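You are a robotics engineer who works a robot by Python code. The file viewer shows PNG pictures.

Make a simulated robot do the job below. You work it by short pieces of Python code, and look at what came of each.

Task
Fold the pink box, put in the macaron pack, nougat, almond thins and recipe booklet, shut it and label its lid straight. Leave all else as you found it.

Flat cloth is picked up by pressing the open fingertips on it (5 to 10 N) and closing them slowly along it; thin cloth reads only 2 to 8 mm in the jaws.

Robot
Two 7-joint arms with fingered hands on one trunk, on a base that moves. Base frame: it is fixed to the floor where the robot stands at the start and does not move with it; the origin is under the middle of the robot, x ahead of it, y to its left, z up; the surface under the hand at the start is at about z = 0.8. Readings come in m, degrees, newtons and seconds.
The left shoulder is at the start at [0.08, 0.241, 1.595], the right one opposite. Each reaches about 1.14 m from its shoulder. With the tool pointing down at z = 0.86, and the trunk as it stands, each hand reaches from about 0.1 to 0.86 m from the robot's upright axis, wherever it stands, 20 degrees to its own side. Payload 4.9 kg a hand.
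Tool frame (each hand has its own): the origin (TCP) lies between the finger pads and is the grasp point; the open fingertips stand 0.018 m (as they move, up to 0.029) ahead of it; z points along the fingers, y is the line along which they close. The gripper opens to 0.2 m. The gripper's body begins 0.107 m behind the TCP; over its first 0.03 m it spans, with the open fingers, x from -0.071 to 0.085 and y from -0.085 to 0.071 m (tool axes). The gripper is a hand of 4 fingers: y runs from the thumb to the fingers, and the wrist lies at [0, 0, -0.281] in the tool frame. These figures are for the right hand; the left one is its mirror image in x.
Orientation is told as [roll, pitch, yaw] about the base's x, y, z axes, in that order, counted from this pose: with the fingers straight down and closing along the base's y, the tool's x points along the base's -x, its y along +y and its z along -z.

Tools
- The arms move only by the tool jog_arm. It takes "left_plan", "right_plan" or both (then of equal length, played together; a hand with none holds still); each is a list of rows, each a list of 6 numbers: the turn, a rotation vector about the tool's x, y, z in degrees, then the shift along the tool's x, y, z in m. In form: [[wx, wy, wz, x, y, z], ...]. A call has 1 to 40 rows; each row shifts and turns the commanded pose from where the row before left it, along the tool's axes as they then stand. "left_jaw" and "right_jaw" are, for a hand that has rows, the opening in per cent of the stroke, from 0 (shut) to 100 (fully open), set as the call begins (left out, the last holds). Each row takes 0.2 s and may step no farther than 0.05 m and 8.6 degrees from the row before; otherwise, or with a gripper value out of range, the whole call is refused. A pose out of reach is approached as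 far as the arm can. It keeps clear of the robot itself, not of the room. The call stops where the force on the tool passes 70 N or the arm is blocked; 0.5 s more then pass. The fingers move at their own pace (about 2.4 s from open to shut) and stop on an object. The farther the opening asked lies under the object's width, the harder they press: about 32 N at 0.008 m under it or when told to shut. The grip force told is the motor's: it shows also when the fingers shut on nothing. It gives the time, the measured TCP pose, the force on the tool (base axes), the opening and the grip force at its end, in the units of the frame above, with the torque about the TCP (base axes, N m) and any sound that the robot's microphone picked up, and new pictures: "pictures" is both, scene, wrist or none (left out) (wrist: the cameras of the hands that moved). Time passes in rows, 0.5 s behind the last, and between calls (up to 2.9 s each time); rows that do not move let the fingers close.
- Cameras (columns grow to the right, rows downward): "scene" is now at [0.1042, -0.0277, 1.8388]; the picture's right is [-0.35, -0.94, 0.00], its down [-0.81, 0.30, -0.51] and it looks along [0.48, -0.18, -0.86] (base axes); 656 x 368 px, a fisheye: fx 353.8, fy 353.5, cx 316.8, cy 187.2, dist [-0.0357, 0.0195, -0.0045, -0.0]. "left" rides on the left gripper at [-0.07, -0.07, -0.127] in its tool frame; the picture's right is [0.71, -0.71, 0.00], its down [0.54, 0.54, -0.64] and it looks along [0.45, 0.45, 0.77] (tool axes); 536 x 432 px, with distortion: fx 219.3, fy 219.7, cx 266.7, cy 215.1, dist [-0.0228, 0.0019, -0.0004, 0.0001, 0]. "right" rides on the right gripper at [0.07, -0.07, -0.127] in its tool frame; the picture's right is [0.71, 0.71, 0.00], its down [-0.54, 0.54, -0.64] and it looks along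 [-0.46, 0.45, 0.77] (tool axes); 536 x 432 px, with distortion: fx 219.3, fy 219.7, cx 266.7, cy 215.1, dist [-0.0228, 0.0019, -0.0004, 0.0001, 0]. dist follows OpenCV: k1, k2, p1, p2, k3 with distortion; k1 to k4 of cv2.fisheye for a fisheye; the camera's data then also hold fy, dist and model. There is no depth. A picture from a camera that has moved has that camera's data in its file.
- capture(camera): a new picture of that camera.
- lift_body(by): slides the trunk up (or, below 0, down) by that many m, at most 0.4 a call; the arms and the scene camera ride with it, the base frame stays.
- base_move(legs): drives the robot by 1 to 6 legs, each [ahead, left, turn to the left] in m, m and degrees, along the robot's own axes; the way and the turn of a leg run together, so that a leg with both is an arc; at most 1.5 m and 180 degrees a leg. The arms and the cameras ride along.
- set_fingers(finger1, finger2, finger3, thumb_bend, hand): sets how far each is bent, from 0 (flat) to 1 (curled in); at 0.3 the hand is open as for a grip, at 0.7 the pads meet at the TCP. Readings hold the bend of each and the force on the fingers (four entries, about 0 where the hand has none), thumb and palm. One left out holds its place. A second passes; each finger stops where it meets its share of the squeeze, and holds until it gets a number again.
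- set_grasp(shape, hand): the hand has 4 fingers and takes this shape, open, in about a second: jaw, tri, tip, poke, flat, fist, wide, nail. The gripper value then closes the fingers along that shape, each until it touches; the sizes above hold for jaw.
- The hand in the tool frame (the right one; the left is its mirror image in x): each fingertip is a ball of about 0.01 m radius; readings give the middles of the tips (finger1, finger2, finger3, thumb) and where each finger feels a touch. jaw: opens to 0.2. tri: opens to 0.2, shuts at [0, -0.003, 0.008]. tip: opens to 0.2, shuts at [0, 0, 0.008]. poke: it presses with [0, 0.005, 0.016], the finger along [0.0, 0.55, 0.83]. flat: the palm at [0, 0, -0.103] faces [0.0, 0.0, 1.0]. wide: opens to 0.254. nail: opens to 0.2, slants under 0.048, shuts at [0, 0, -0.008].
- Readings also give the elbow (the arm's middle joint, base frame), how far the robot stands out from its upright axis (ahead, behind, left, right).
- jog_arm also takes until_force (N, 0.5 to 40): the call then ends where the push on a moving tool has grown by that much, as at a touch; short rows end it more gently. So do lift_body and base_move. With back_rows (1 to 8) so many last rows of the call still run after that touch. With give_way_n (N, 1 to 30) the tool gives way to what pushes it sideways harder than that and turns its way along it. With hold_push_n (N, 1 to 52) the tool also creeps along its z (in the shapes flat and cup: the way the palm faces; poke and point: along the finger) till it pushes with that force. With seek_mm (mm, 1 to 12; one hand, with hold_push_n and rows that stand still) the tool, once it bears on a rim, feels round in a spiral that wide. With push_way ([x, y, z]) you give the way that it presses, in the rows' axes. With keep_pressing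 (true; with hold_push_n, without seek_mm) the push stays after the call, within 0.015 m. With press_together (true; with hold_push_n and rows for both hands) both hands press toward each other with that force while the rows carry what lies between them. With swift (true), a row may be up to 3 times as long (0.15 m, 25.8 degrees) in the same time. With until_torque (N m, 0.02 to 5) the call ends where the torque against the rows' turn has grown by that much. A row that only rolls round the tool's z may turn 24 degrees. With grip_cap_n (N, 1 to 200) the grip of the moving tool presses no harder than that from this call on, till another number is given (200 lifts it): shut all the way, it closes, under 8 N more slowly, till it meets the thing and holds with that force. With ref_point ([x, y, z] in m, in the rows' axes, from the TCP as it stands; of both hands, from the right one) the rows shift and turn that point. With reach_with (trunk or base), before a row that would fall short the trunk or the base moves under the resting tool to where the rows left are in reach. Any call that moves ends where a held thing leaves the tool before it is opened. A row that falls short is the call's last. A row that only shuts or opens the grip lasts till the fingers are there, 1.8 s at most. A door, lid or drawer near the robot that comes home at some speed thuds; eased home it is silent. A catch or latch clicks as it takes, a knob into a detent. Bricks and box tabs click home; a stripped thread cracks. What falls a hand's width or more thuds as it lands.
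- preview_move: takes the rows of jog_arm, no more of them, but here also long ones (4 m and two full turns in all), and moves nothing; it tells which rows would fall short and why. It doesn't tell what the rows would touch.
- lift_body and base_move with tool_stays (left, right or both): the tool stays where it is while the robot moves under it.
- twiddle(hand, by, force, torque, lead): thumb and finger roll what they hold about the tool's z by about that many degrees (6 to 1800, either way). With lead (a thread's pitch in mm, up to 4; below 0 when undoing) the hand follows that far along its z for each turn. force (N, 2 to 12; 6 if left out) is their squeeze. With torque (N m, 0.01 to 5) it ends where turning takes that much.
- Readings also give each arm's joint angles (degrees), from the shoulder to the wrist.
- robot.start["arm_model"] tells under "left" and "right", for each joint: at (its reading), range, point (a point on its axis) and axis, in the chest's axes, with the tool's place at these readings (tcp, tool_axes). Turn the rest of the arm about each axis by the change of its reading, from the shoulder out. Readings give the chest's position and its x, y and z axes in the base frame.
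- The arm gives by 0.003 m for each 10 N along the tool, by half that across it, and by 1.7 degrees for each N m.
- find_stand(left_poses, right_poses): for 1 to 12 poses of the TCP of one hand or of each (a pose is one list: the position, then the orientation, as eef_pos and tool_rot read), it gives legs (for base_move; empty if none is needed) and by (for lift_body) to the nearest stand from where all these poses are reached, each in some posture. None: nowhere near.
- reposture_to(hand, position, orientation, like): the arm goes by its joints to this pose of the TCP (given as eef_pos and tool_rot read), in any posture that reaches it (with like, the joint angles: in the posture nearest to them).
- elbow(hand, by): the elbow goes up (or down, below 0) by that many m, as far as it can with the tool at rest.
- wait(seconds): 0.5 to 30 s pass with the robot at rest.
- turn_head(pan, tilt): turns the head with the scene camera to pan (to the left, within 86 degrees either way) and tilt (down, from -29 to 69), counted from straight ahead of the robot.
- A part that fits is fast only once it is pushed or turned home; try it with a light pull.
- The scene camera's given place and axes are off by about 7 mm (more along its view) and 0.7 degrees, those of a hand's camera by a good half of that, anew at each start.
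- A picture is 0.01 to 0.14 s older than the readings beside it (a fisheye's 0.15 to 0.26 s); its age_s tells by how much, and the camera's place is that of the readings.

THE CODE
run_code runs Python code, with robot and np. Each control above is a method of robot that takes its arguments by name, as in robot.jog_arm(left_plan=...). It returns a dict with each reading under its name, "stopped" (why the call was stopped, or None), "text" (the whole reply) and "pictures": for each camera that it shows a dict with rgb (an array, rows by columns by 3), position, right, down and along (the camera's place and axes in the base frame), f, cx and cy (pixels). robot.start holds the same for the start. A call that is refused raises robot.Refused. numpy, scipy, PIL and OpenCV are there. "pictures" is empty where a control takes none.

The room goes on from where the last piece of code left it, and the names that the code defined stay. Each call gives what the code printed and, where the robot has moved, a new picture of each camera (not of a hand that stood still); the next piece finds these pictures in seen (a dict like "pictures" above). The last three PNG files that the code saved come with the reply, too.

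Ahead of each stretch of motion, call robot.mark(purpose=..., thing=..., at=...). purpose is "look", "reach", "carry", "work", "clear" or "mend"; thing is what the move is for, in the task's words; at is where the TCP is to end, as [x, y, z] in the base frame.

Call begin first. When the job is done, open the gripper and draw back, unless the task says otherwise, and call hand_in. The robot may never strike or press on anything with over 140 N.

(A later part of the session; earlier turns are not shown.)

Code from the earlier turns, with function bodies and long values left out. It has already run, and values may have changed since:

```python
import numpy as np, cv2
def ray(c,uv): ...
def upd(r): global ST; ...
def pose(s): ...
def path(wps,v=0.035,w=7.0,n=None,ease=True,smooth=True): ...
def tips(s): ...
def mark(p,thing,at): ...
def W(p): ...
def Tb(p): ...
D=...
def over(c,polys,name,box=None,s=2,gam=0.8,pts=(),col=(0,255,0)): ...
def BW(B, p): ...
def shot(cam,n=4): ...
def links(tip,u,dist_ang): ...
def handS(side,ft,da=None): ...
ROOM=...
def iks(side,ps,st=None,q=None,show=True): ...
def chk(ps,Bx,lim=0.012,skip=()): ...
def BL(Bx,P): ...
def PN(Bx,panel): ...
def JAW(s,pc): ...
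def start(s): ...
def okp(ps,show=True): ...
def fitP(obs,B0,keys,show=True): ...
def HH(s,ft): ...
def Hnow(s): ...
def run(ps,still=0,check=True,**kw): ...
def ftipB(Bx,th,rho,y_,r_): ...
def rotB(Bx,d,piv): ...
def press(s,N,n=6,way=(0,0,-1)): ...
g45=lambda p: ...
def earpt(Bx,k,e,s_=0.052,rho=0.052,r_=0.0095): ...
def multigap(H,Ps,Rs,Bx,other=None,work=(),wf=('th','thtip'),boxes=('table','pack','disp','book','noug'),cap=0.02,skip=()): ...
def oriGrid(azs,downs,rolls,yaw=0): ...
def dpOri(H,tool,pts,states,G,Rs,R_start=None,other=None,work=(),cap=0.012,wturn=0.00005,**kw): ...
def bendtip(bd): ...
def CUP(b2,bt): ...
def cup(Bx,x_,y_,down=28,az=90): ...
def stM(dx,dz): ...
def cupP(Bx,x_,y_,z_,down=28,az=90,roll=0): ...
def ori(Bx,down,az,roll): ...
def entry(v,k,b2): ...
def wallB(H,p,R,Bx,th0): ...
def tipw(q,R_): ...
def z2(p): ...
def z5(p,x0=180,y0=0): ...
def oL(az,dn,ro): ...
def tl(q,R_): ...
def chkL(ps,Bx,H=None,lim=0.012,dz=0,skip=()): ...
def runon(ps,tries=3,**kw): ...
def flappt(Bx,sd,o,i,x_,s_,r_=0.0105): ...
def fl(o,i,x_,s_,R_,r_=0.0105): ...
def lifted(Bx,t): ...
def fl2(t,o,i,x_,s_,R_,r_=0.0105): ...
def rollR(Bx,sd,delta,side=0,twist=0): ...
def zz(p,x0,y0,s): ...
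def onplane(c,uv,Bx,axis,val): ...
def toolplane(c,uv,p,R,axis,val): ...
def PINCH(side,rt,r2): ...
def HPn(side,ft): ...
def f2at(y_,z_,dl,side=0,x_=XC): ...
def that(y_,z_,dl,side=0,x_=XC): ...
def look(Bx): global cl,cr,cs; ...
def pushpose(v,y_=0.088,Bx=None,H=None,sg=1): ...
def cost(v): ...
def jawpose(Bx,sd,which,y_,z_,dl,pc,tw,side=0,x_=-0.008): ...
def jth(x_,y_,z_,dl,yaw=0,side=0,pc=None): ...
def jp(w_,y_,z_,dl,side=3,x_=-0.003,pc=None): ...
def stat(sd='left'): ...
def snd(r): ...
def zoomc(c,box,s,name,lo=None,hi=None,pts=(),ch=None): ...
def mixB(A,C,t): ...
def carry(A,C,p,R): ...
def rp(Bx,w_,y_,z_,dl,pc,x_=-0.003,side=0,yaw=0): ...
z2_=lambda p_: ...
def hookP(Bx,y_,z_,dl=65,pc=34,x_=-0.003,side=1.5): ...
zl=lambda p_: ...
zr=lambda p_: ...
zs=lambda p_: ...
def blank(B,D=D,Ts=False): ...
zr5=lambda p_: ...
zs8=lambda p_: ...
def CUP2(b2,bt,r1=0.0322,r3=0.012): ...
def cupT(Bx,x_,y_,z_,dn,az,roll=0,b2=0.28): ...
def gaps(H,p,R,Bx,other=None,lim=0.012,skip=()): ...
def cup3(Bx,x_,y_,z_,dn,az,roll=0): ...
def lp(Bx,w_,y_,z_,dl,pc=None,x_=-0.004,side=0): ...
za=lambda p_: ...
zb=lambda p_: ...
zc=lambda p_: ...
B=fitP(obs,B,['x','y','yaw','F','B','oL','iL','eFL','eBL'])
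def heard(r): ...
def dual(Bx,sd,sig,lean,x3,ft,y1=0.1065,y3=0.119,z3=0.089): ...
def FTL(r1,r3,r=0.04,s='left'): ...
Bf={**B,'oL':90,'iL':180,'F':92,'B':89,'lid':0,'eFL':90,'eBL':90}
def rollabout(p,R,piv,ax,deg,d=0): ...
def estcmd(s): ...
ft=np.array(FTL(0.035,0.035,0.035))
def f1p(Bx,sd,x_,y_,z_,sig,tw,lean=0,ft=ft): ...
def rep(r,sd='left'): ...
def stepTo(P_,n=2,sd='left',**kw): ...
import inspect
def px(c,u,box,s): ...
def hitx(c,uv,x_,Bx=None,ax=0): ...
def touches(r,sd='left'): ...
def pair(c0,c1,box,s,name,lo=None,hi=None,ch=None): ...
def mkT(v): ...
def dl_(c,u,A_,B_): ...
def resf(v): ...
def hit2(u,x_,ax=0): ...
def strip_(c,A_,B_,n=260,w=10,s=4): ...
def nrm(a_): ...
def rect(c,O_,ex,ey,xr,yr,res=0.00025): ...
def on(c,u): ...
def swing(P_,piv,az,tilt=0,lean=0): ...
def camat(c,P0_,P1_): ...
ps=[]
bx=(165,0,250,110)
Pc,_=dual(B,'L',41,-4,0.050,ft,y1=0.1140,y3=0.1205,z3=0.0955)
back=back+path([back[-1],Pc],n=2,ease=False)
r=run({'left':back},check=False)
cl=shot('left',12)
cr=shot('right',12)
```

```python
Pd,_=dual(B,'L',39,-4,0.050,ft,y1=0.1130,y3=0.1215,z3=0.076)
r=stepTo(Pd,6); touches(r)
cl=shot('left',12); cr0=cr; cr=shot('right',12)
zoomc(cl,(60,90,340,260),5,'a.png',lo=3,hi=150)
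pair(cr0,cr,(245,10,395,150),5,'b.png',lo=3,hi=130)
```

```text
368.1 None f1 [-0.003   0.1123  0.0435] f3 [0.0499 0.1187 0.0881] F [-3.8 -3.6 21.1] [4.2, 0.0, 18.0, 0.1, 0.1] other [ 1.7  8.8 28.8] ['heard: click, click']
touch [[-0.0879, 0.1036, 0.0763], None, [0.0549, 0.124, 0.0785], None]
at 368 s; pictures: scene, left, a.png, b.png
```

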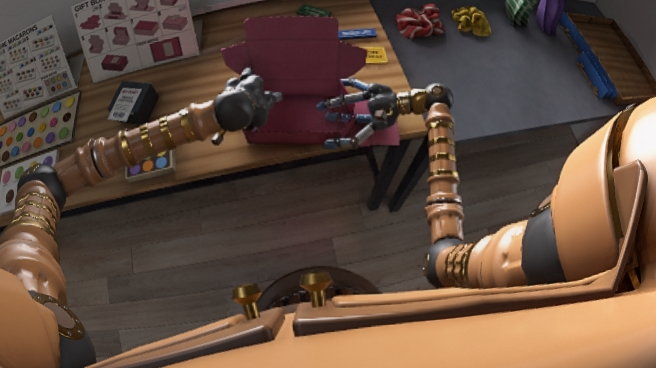

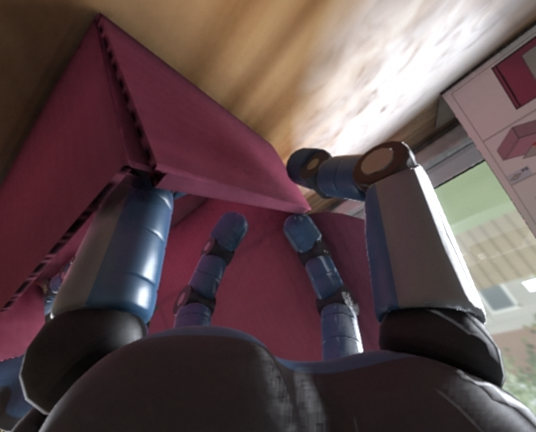

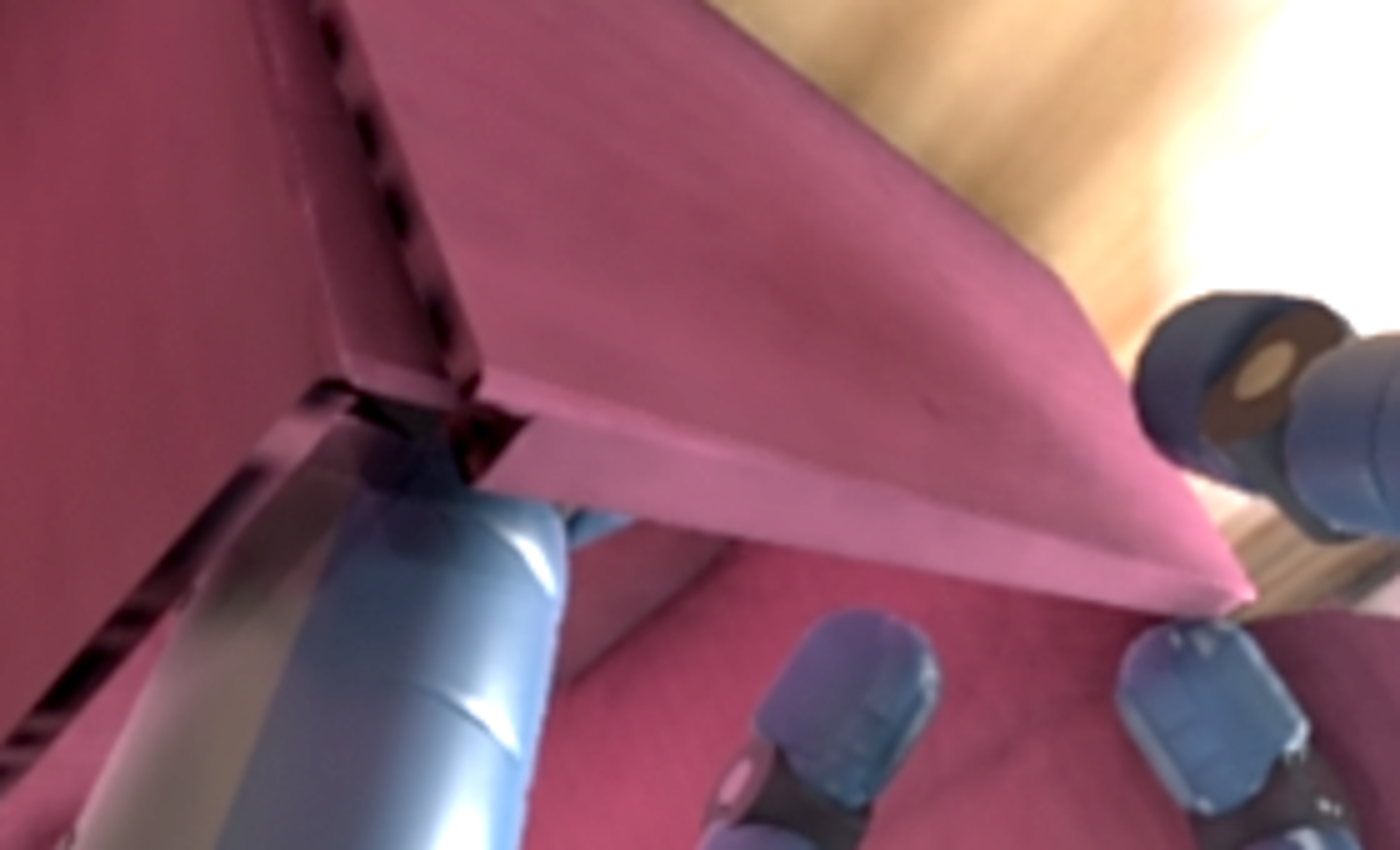

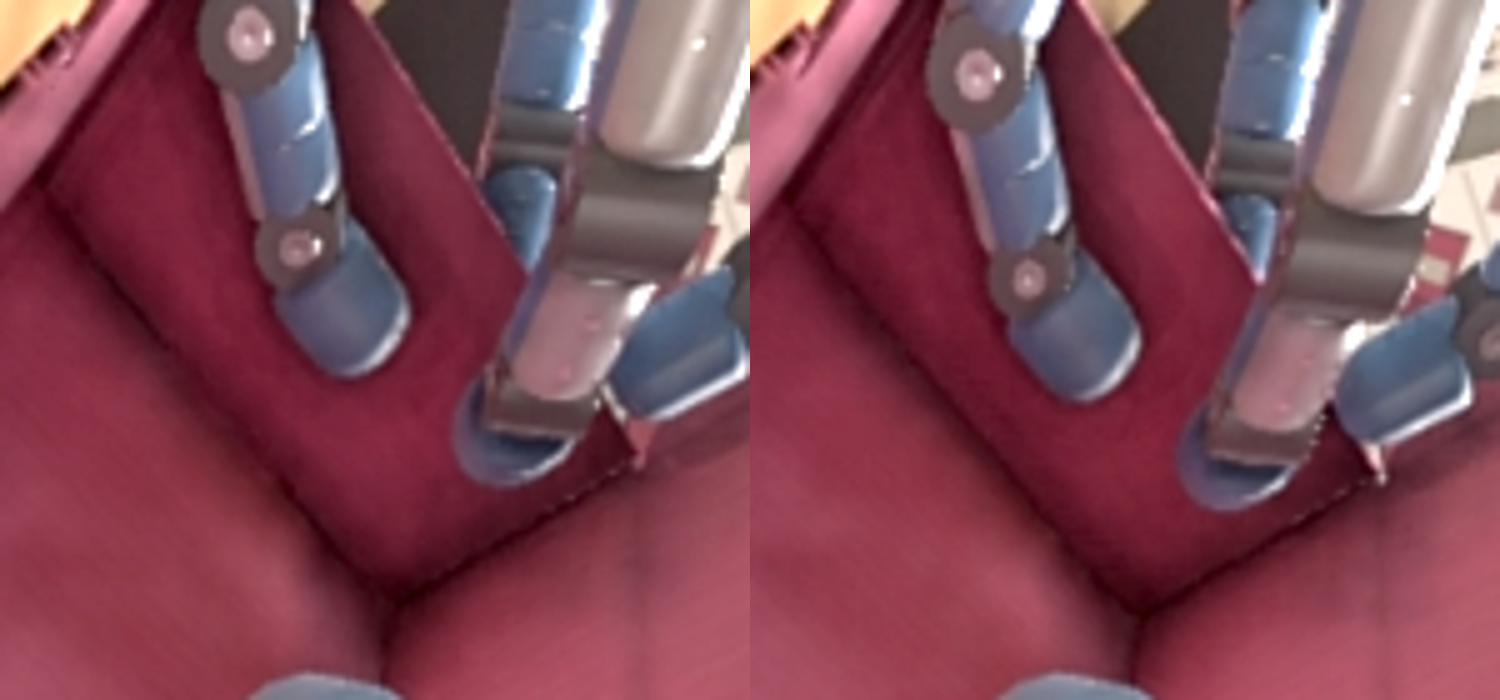

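```python
B['iL']=180; Bf['iL']=180
p,R=pose('right'); q=BL(B,p)
mark('clear','pink box',BW(B,q+[0,-0.17,0.12]))
r=upd(robot.set_fingers(finger2=0.27,thumb_bend=0.27,hand='right')); rep(r); print(r['right_bend'],r['right_finger forces'],r['right_force'])
estcmd('right'); p,R=pose('right'); q=BL(B,p); print(q,BL(B,tips('right')).round(3))
wp=[start('right')]+[(BW(B,q+d_),R) for d_ in ([0.003,0,0.013],[0.003,-0.06,0.017],[0.002,-0.122,0.04],[-0.01,-0.165,0.125])]
psR=path(wp[:2],n=2,ease=False)+path(wp[1:],n=9)
print(okp({'right':psR},True))
```

```text
369.5 None f1 [-0.0025  0.1116  0.04  ] f3 [0.0509 0.1191 0.0871] F [-1.7 -2.3 21.5] [4.7, 0.0, 18.9, 0.0, 0.0] other [ 0.8  4.2 15.8] []
[0.57, 0.28, 0.71, 0.31] [0.0, 0.1, 15.1, 0.0, 0.1, 0.0] [2.6, 3.4, 15.8]
[-0.0046 -0.0984  0.0316] [[ 0.    -0.069  0.056]
 [ 0.109 -0.091  0.031]
 [ 0.    -0.091  0.027]
 [-0.124 -0.096  0.029]]
{'right': 11} ['every row is in reach']
True
at 370 s; pictures: scene, right
```

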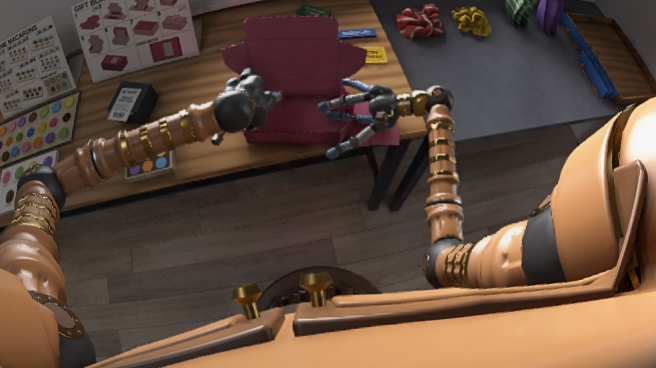

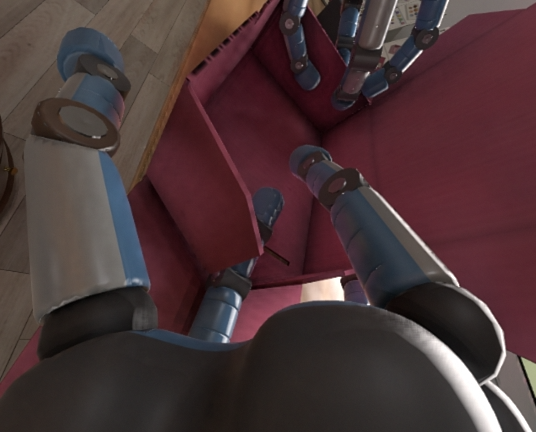

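```python
r=runon({'right':psR},check=False); rep(r)
cs=shot('scene',8); cr=shot('right',8); cl=shot('left',4)
B.update(F=82,B=84)
over(cs,blank(B),'a.png',box=(200,0,440,180),s=5,gam=0.7)
over(cr,blank(B),'b.png',s=2,gam=0.7)
```

```text
err right [ 1.   1.1 -1.6] 1.3
t 373.0 stopped: None
  right [ 0.0274 -0.444   0.159 ] F(table) [-1.  -0.5 -0.5] w 0.115 ff [0.0, 0.1, 0.0, 0.0, 0.0, 0.0] q [77, 11, -43, 99, 86, -112, 12]
    left_touch : [[-0.0771, -0.0009, -0.0751], None, [0.0348, -0.0044, 0.0206], None]
373.0 None f1 [-0.0006  0.1116  0.0406] f3 [0.0521 0.12   0.0869] F [ 1.6  0.1 20.4] [0.9, 0.1, 19.7, 0.1, 0.0] other [-0.8 -0.8 -0.5] []
at 373 s; pictures: scene, right, a.png, b.png
```

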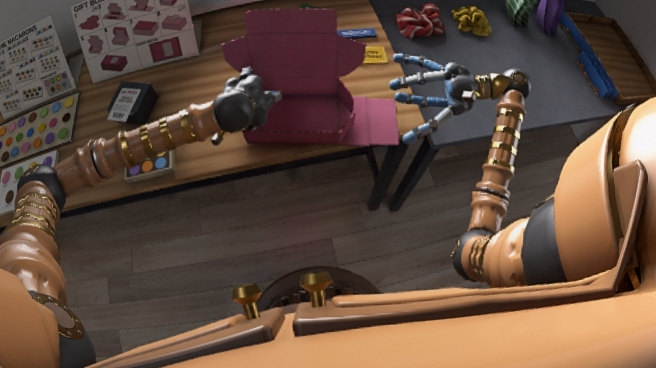

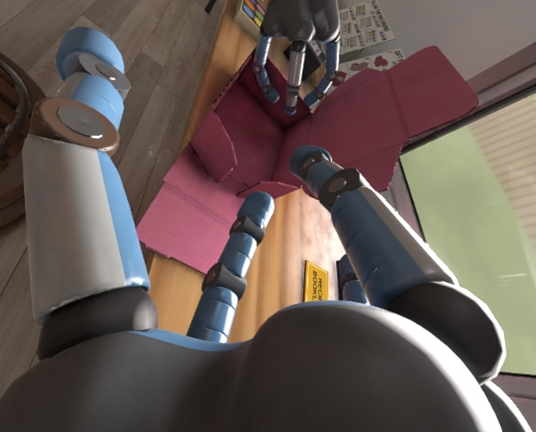

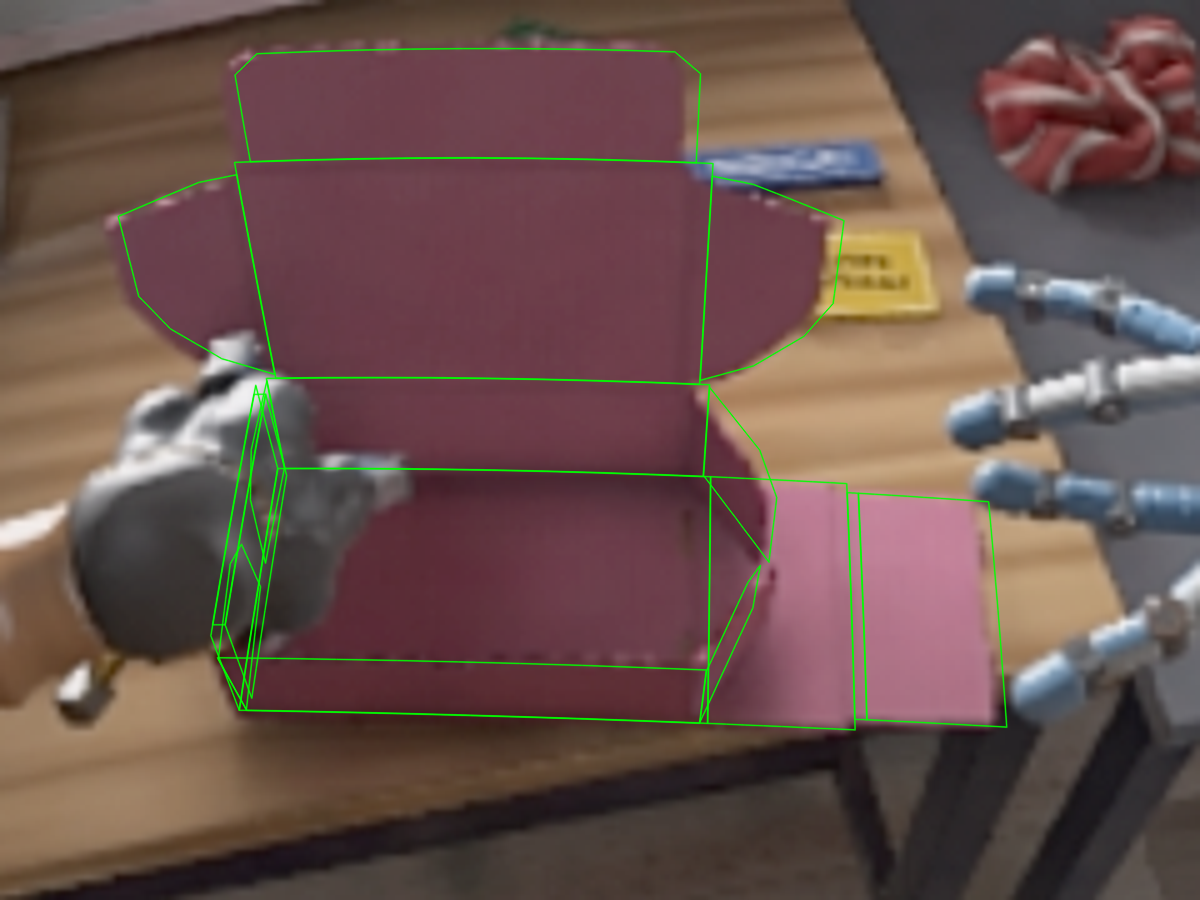

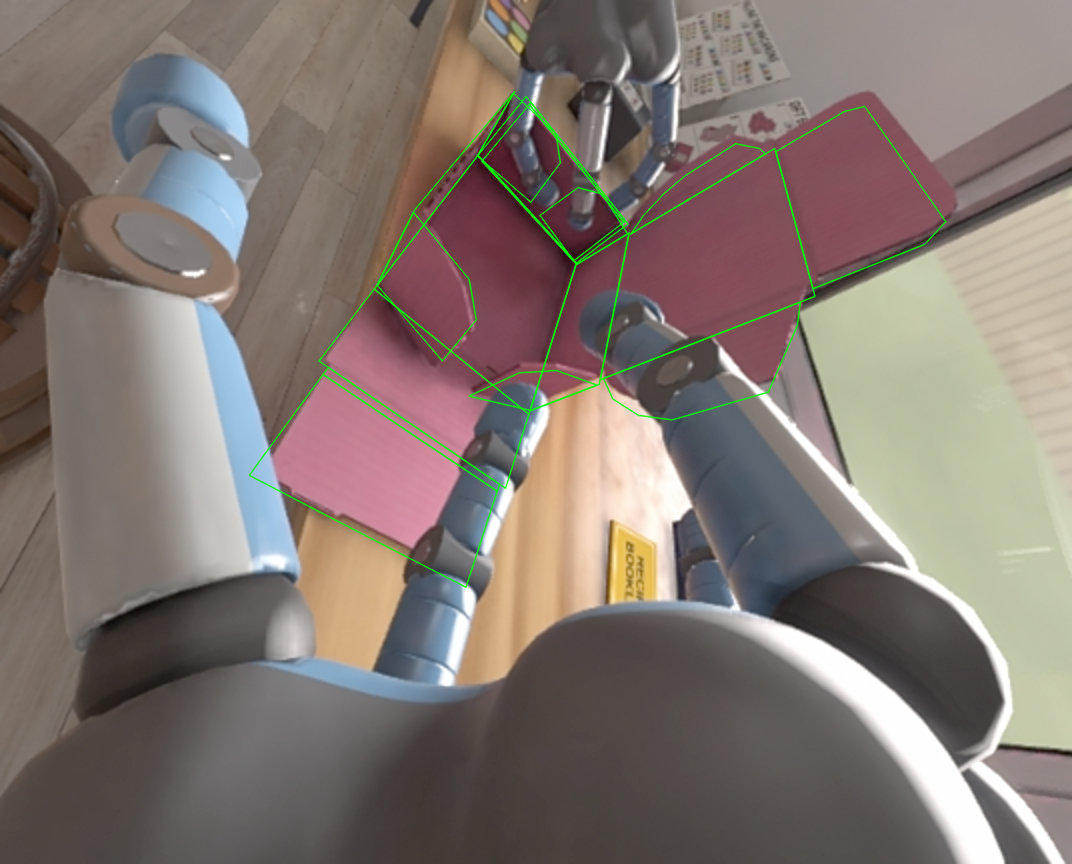

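```python
pts=[W([0.001,y_,0.0025]) for y_ in np.arange(-0.55,0.1,0.05)]
over(cs,[],'a.png',box=(310,70,430,170),s=10,gam=0.7,pts=pts)
over(cr,[],'b.png',box=(110,80,320,310),s=5,gam=0.7,pts=pts)
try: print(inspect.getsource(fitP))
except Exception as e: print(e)
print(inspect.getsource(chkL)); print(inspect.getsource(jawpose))
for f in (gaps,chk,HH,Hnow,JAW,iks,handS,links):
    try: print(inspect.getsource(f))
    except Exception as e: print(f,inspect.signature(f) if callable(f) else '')
```

```text
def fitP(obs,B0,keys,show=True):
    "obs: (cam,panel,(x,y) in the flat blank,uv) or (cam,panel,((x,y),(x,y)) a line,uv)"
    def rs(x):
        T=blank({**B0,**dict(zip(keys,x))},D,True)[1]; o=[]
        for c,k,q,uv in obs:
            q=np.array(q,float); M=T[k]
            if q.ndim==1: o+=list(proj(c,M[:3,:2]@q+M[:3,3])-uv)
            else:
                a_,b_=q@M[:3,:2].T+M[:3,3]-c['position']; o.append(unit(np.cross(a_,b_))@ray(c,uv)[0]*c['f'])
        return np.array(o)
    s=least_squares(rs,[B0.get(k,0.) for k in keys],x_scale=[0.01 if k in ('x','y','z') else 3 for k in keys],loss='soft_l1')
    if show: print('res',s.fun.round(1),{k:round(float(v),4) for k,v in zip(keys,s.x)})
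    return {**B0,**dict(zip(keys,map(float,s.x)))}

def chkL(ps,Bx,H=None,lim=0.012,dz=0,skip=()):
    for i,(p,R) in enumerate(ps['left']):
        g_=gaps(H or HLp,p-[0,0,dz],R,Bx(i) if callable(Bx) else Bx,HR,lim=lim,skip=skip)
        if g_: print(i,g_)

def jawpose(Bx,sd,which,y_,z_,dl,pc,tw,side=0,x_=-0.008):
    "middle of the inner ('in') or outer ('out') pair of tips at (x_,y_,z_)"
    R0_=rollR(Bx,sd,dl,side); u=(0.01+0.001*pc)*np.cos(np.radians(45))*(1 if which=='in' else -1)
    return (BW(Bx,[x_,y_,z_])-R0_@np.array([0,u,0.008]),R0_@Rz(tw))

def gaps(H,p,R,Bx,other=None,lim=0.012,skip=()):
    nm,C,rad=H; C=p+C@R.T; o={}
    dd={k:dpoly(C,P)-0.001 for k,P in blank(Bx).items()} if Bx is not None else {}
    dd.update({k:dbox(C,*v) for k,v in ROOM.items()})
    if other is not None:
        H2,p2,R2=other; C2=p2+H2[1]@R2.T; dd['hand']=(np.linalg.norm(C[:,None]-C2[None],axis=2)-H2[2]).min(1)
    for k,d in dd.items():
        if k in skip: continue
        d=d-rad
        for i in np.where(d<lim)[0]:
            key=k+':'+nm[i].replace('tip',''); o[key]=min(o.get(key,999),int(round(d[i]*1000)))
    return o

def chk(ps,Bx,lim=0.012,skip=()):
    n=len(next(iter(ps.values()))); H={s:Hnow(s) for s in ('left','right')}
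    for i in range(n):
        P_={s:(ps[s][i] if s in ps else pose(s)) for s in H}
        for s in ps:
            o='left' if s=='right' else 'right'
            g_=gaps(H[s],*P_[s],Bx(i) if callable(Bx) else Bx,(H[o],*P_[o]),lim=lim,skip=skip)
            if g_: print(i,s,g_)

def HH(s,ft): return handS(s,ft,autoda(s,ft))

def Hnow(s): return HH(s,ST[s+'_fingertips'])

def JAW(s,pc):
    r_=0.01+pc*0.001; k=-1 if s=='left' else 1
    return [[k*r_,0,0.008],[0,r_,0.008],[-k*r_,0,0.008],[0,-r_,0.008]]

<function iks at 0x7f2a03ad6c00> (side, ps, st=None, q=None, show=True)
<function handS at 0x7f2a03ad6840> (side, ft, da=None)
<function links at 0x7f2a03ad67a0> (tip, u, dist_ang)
at 373 s; pictures: a.png, b.png
```

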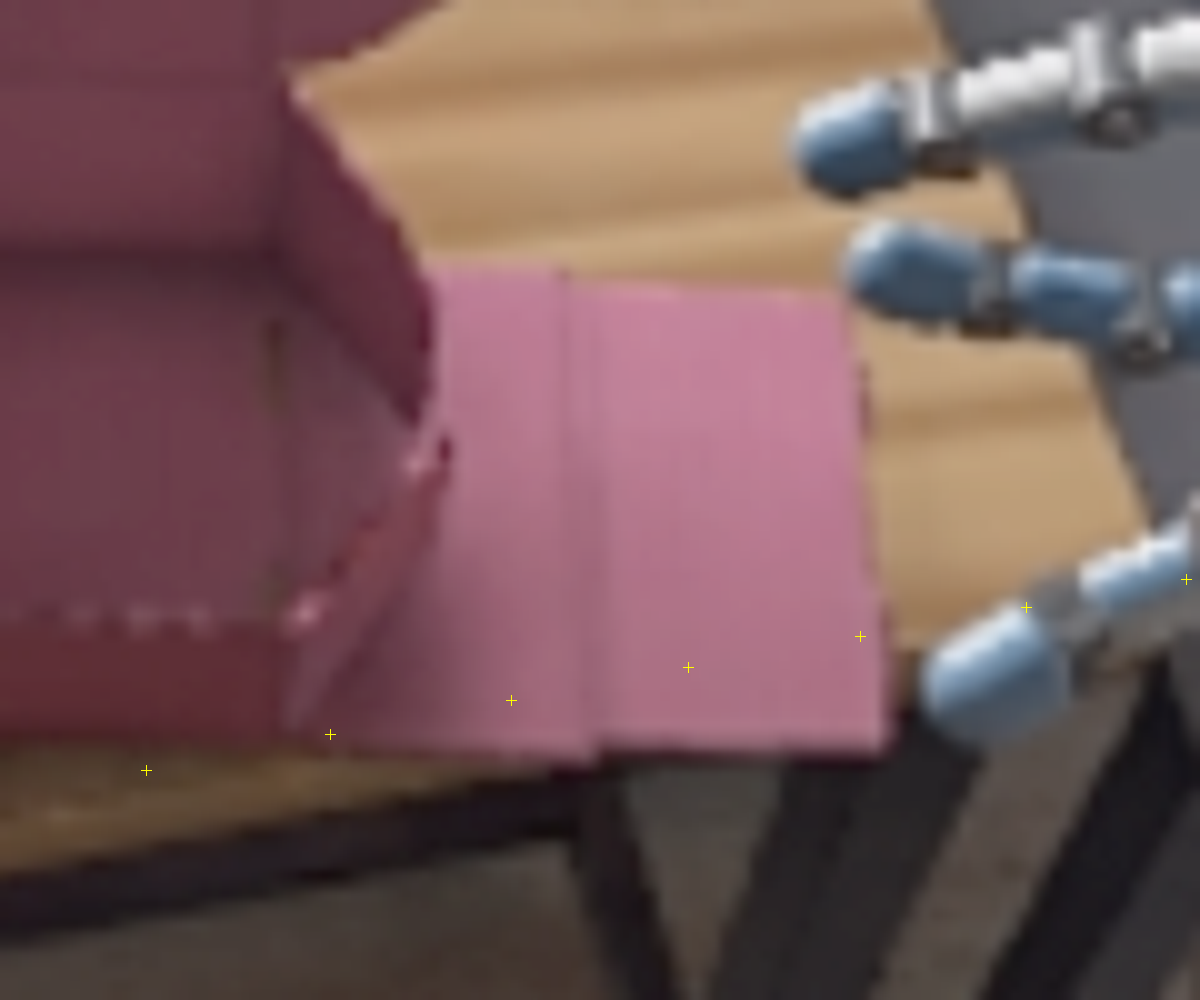

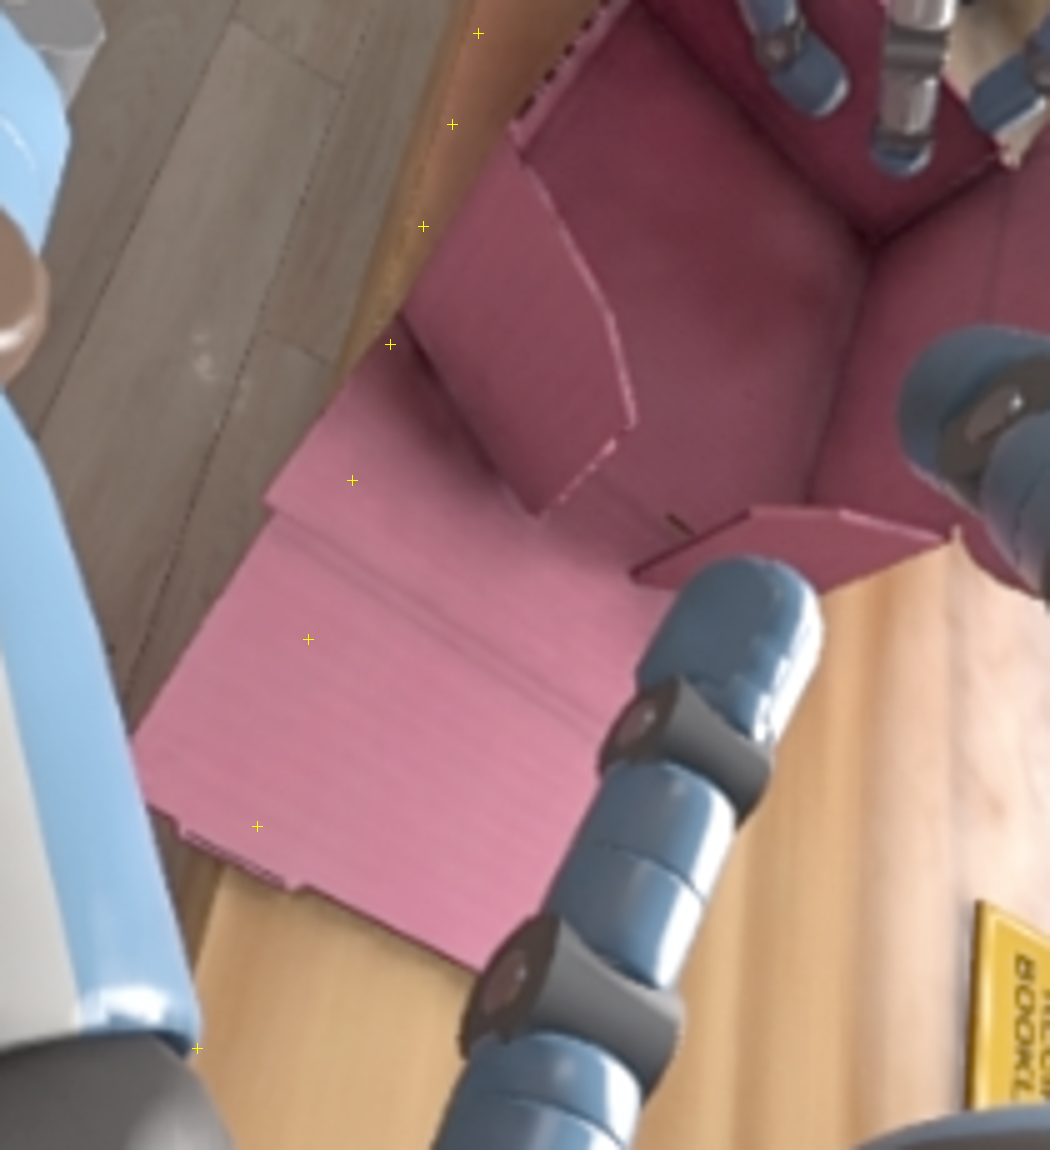

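```python
D['a']=0.080; D['b']=0.1228
a,b,h,bo,ho=D['a'],D['b'],D['h'],D['bo'],D['ho']; ye=bo+ho+D['top']+D['inn']; e_=D['ear']
bR=(110,80,320,310); bS=(310,70,430,170)
R_=lambda u:px(cr,u,bR,5); S_=lambda u:px(cs,u,bS,10)
obs=[(cr,'oR',(-a,-(bo+ho)),R_((265,500))),(cr,'base',(-a,-bo),R_((400,315)))]+[(cr,'iR',((-.07,-ye),(.07,-ye)),R_(u)) for u in ((150,805),(305,885),(480,972))]+\
 [(cr,'F',(-a-h,-b),R_((512,128))),(cr,'B',(a+h,-b),R_((950,540))),(cr,'base',(a-0.001,0.117),R_((872,245))),(cr,'eFR',(-a-.001,-(b+e_)),R_((538,517))),(cr,'eBR',(a+.001,-(b+e_)),R_((632,575))),
  (cr,'eFR',(-a-h+.02,-(b+e_)),R_((632,425))),(cr,'eBR',(a+h-.02,-(b+e_)),R_((752,510))),
  (cs,'iR',(-0.073,-ye),S_((885,748))),(cs,'iR',(0.073,-ye),S_((845,295))),(cs,'oR',(-a,-(bo+ho)),S_((595,762))),(cs,'oR',(a,-(bo+ho)),S_((560,268))),
  (cs,'F',(-a-h,-b),S_((305,615))),(cs,'B',(a+h,-b),S_((295,85))),(cs,'base',(-a,-bo),S_((285,738)))]
B=fitP(obs,B,['x','y','yaw','F','B','eFR','eBR']); N_=PN(B,'base')
over(cs,blank(B),'a.png',box=(200,0,440,180),s=5,gam=0.7)
over(cr,blank(B),'b.png',s=2,gam=0.7)
print(Tb(BW(B,[-0.073,-ye,0])),BL(B,tips('left')).round(4))
o=np.array(cr['position']); 
for u in ((222,862),(200,965),(445,100),(465,20)):
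    d=ray(cr,R_(u))[0]; print(Tb(o+d*(0.8025-o[2])/d[2]).round(4))
print(ROOM)
```

```text
res [ 0.2 -0.4 -1.2  0.2  0.2  0.6  0.7 -0.1  1.8 -0.3  0.5  1.5 -0.  -0.2
 -0.6 -1.2 -0.5 -0.2 -0.5 -0.2  0.6  1.1 -1.3  0.3 -0.1 -0.1 -1.3  0.4
 -0.5 -0.3  0.1 -0.3 -1.4  1.4  0.5] {'x': 0.1064, 'y': -0.1873, 'yaw': -13.3593, 'F': 86.0957, 'B': 83.9877, 'eFR': 60.5723, 'eBR': 61.2137}
[-0.031  -0.4496  0.004 ] [[0.0056 0.1052 0.0406]
 [0.0359 0.0739 0.0635]
 [0.0585 0.1122 0.0869]
 [0.0271 0.143  0.0627]]
[-0.0043 -0.4601  0.0025]
[-0.0029 -0.4831  0.0025]
[-0.0034 -0.1919  0.0025]
[-0.0045 -0.1482  0.0025]
{'table': ((0.001, -1.3, -0.035), (0.7, 1.5, 0.0025)), 'pack': ((0.012, 0.163, 0), (0.126, 0.315, 0.04)), 'noug': ((0.374, -0.517, 0), (0.422, -0.381, 0.025)), 'book': ((0.252, -0.52, 0), (0.338, -0.408, 0.012)), 'alm': ((0.482, -0.395, 0), (0.59, -0.274, 0.025)), 'disp': ((0.2, 0.215, 0), (0.37, 0.39, 0.085)), 'card': ((0.435, 0.07, 0), (0.6, 0.5, 0.3))}
at 373 s; pictures: a.png, b.png
```

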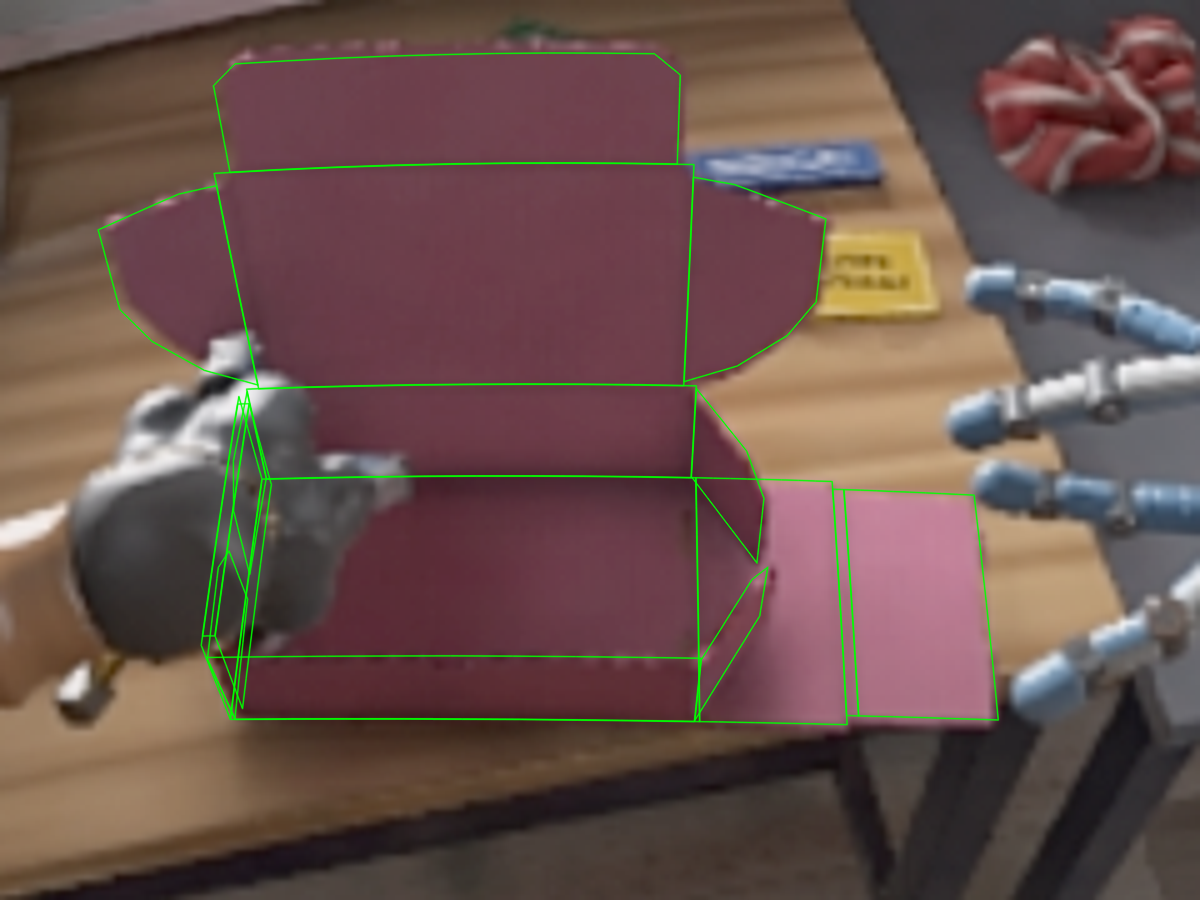

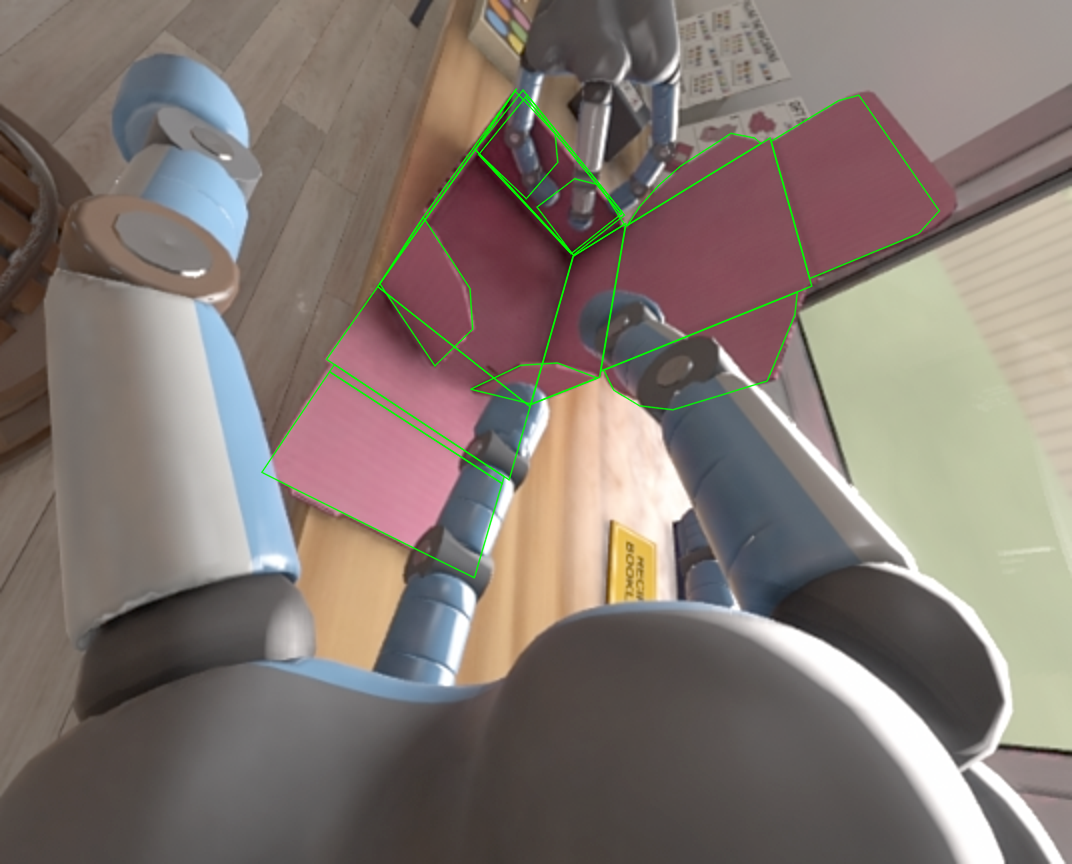

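```python
cl=shot('left',8)
over(cl,[],'a.png',box=(0,0,340,320),s=3.5,gam=0.6)
over(cs,[],'b.png',box=(210,0,380,160),s=7,gam=0.7)
over(cr,[],'c.png',box=(230,30,490,230),s=5,gam=0.7)
```

```text
at 373 s; pictures: a.png, b.png, c.png
```

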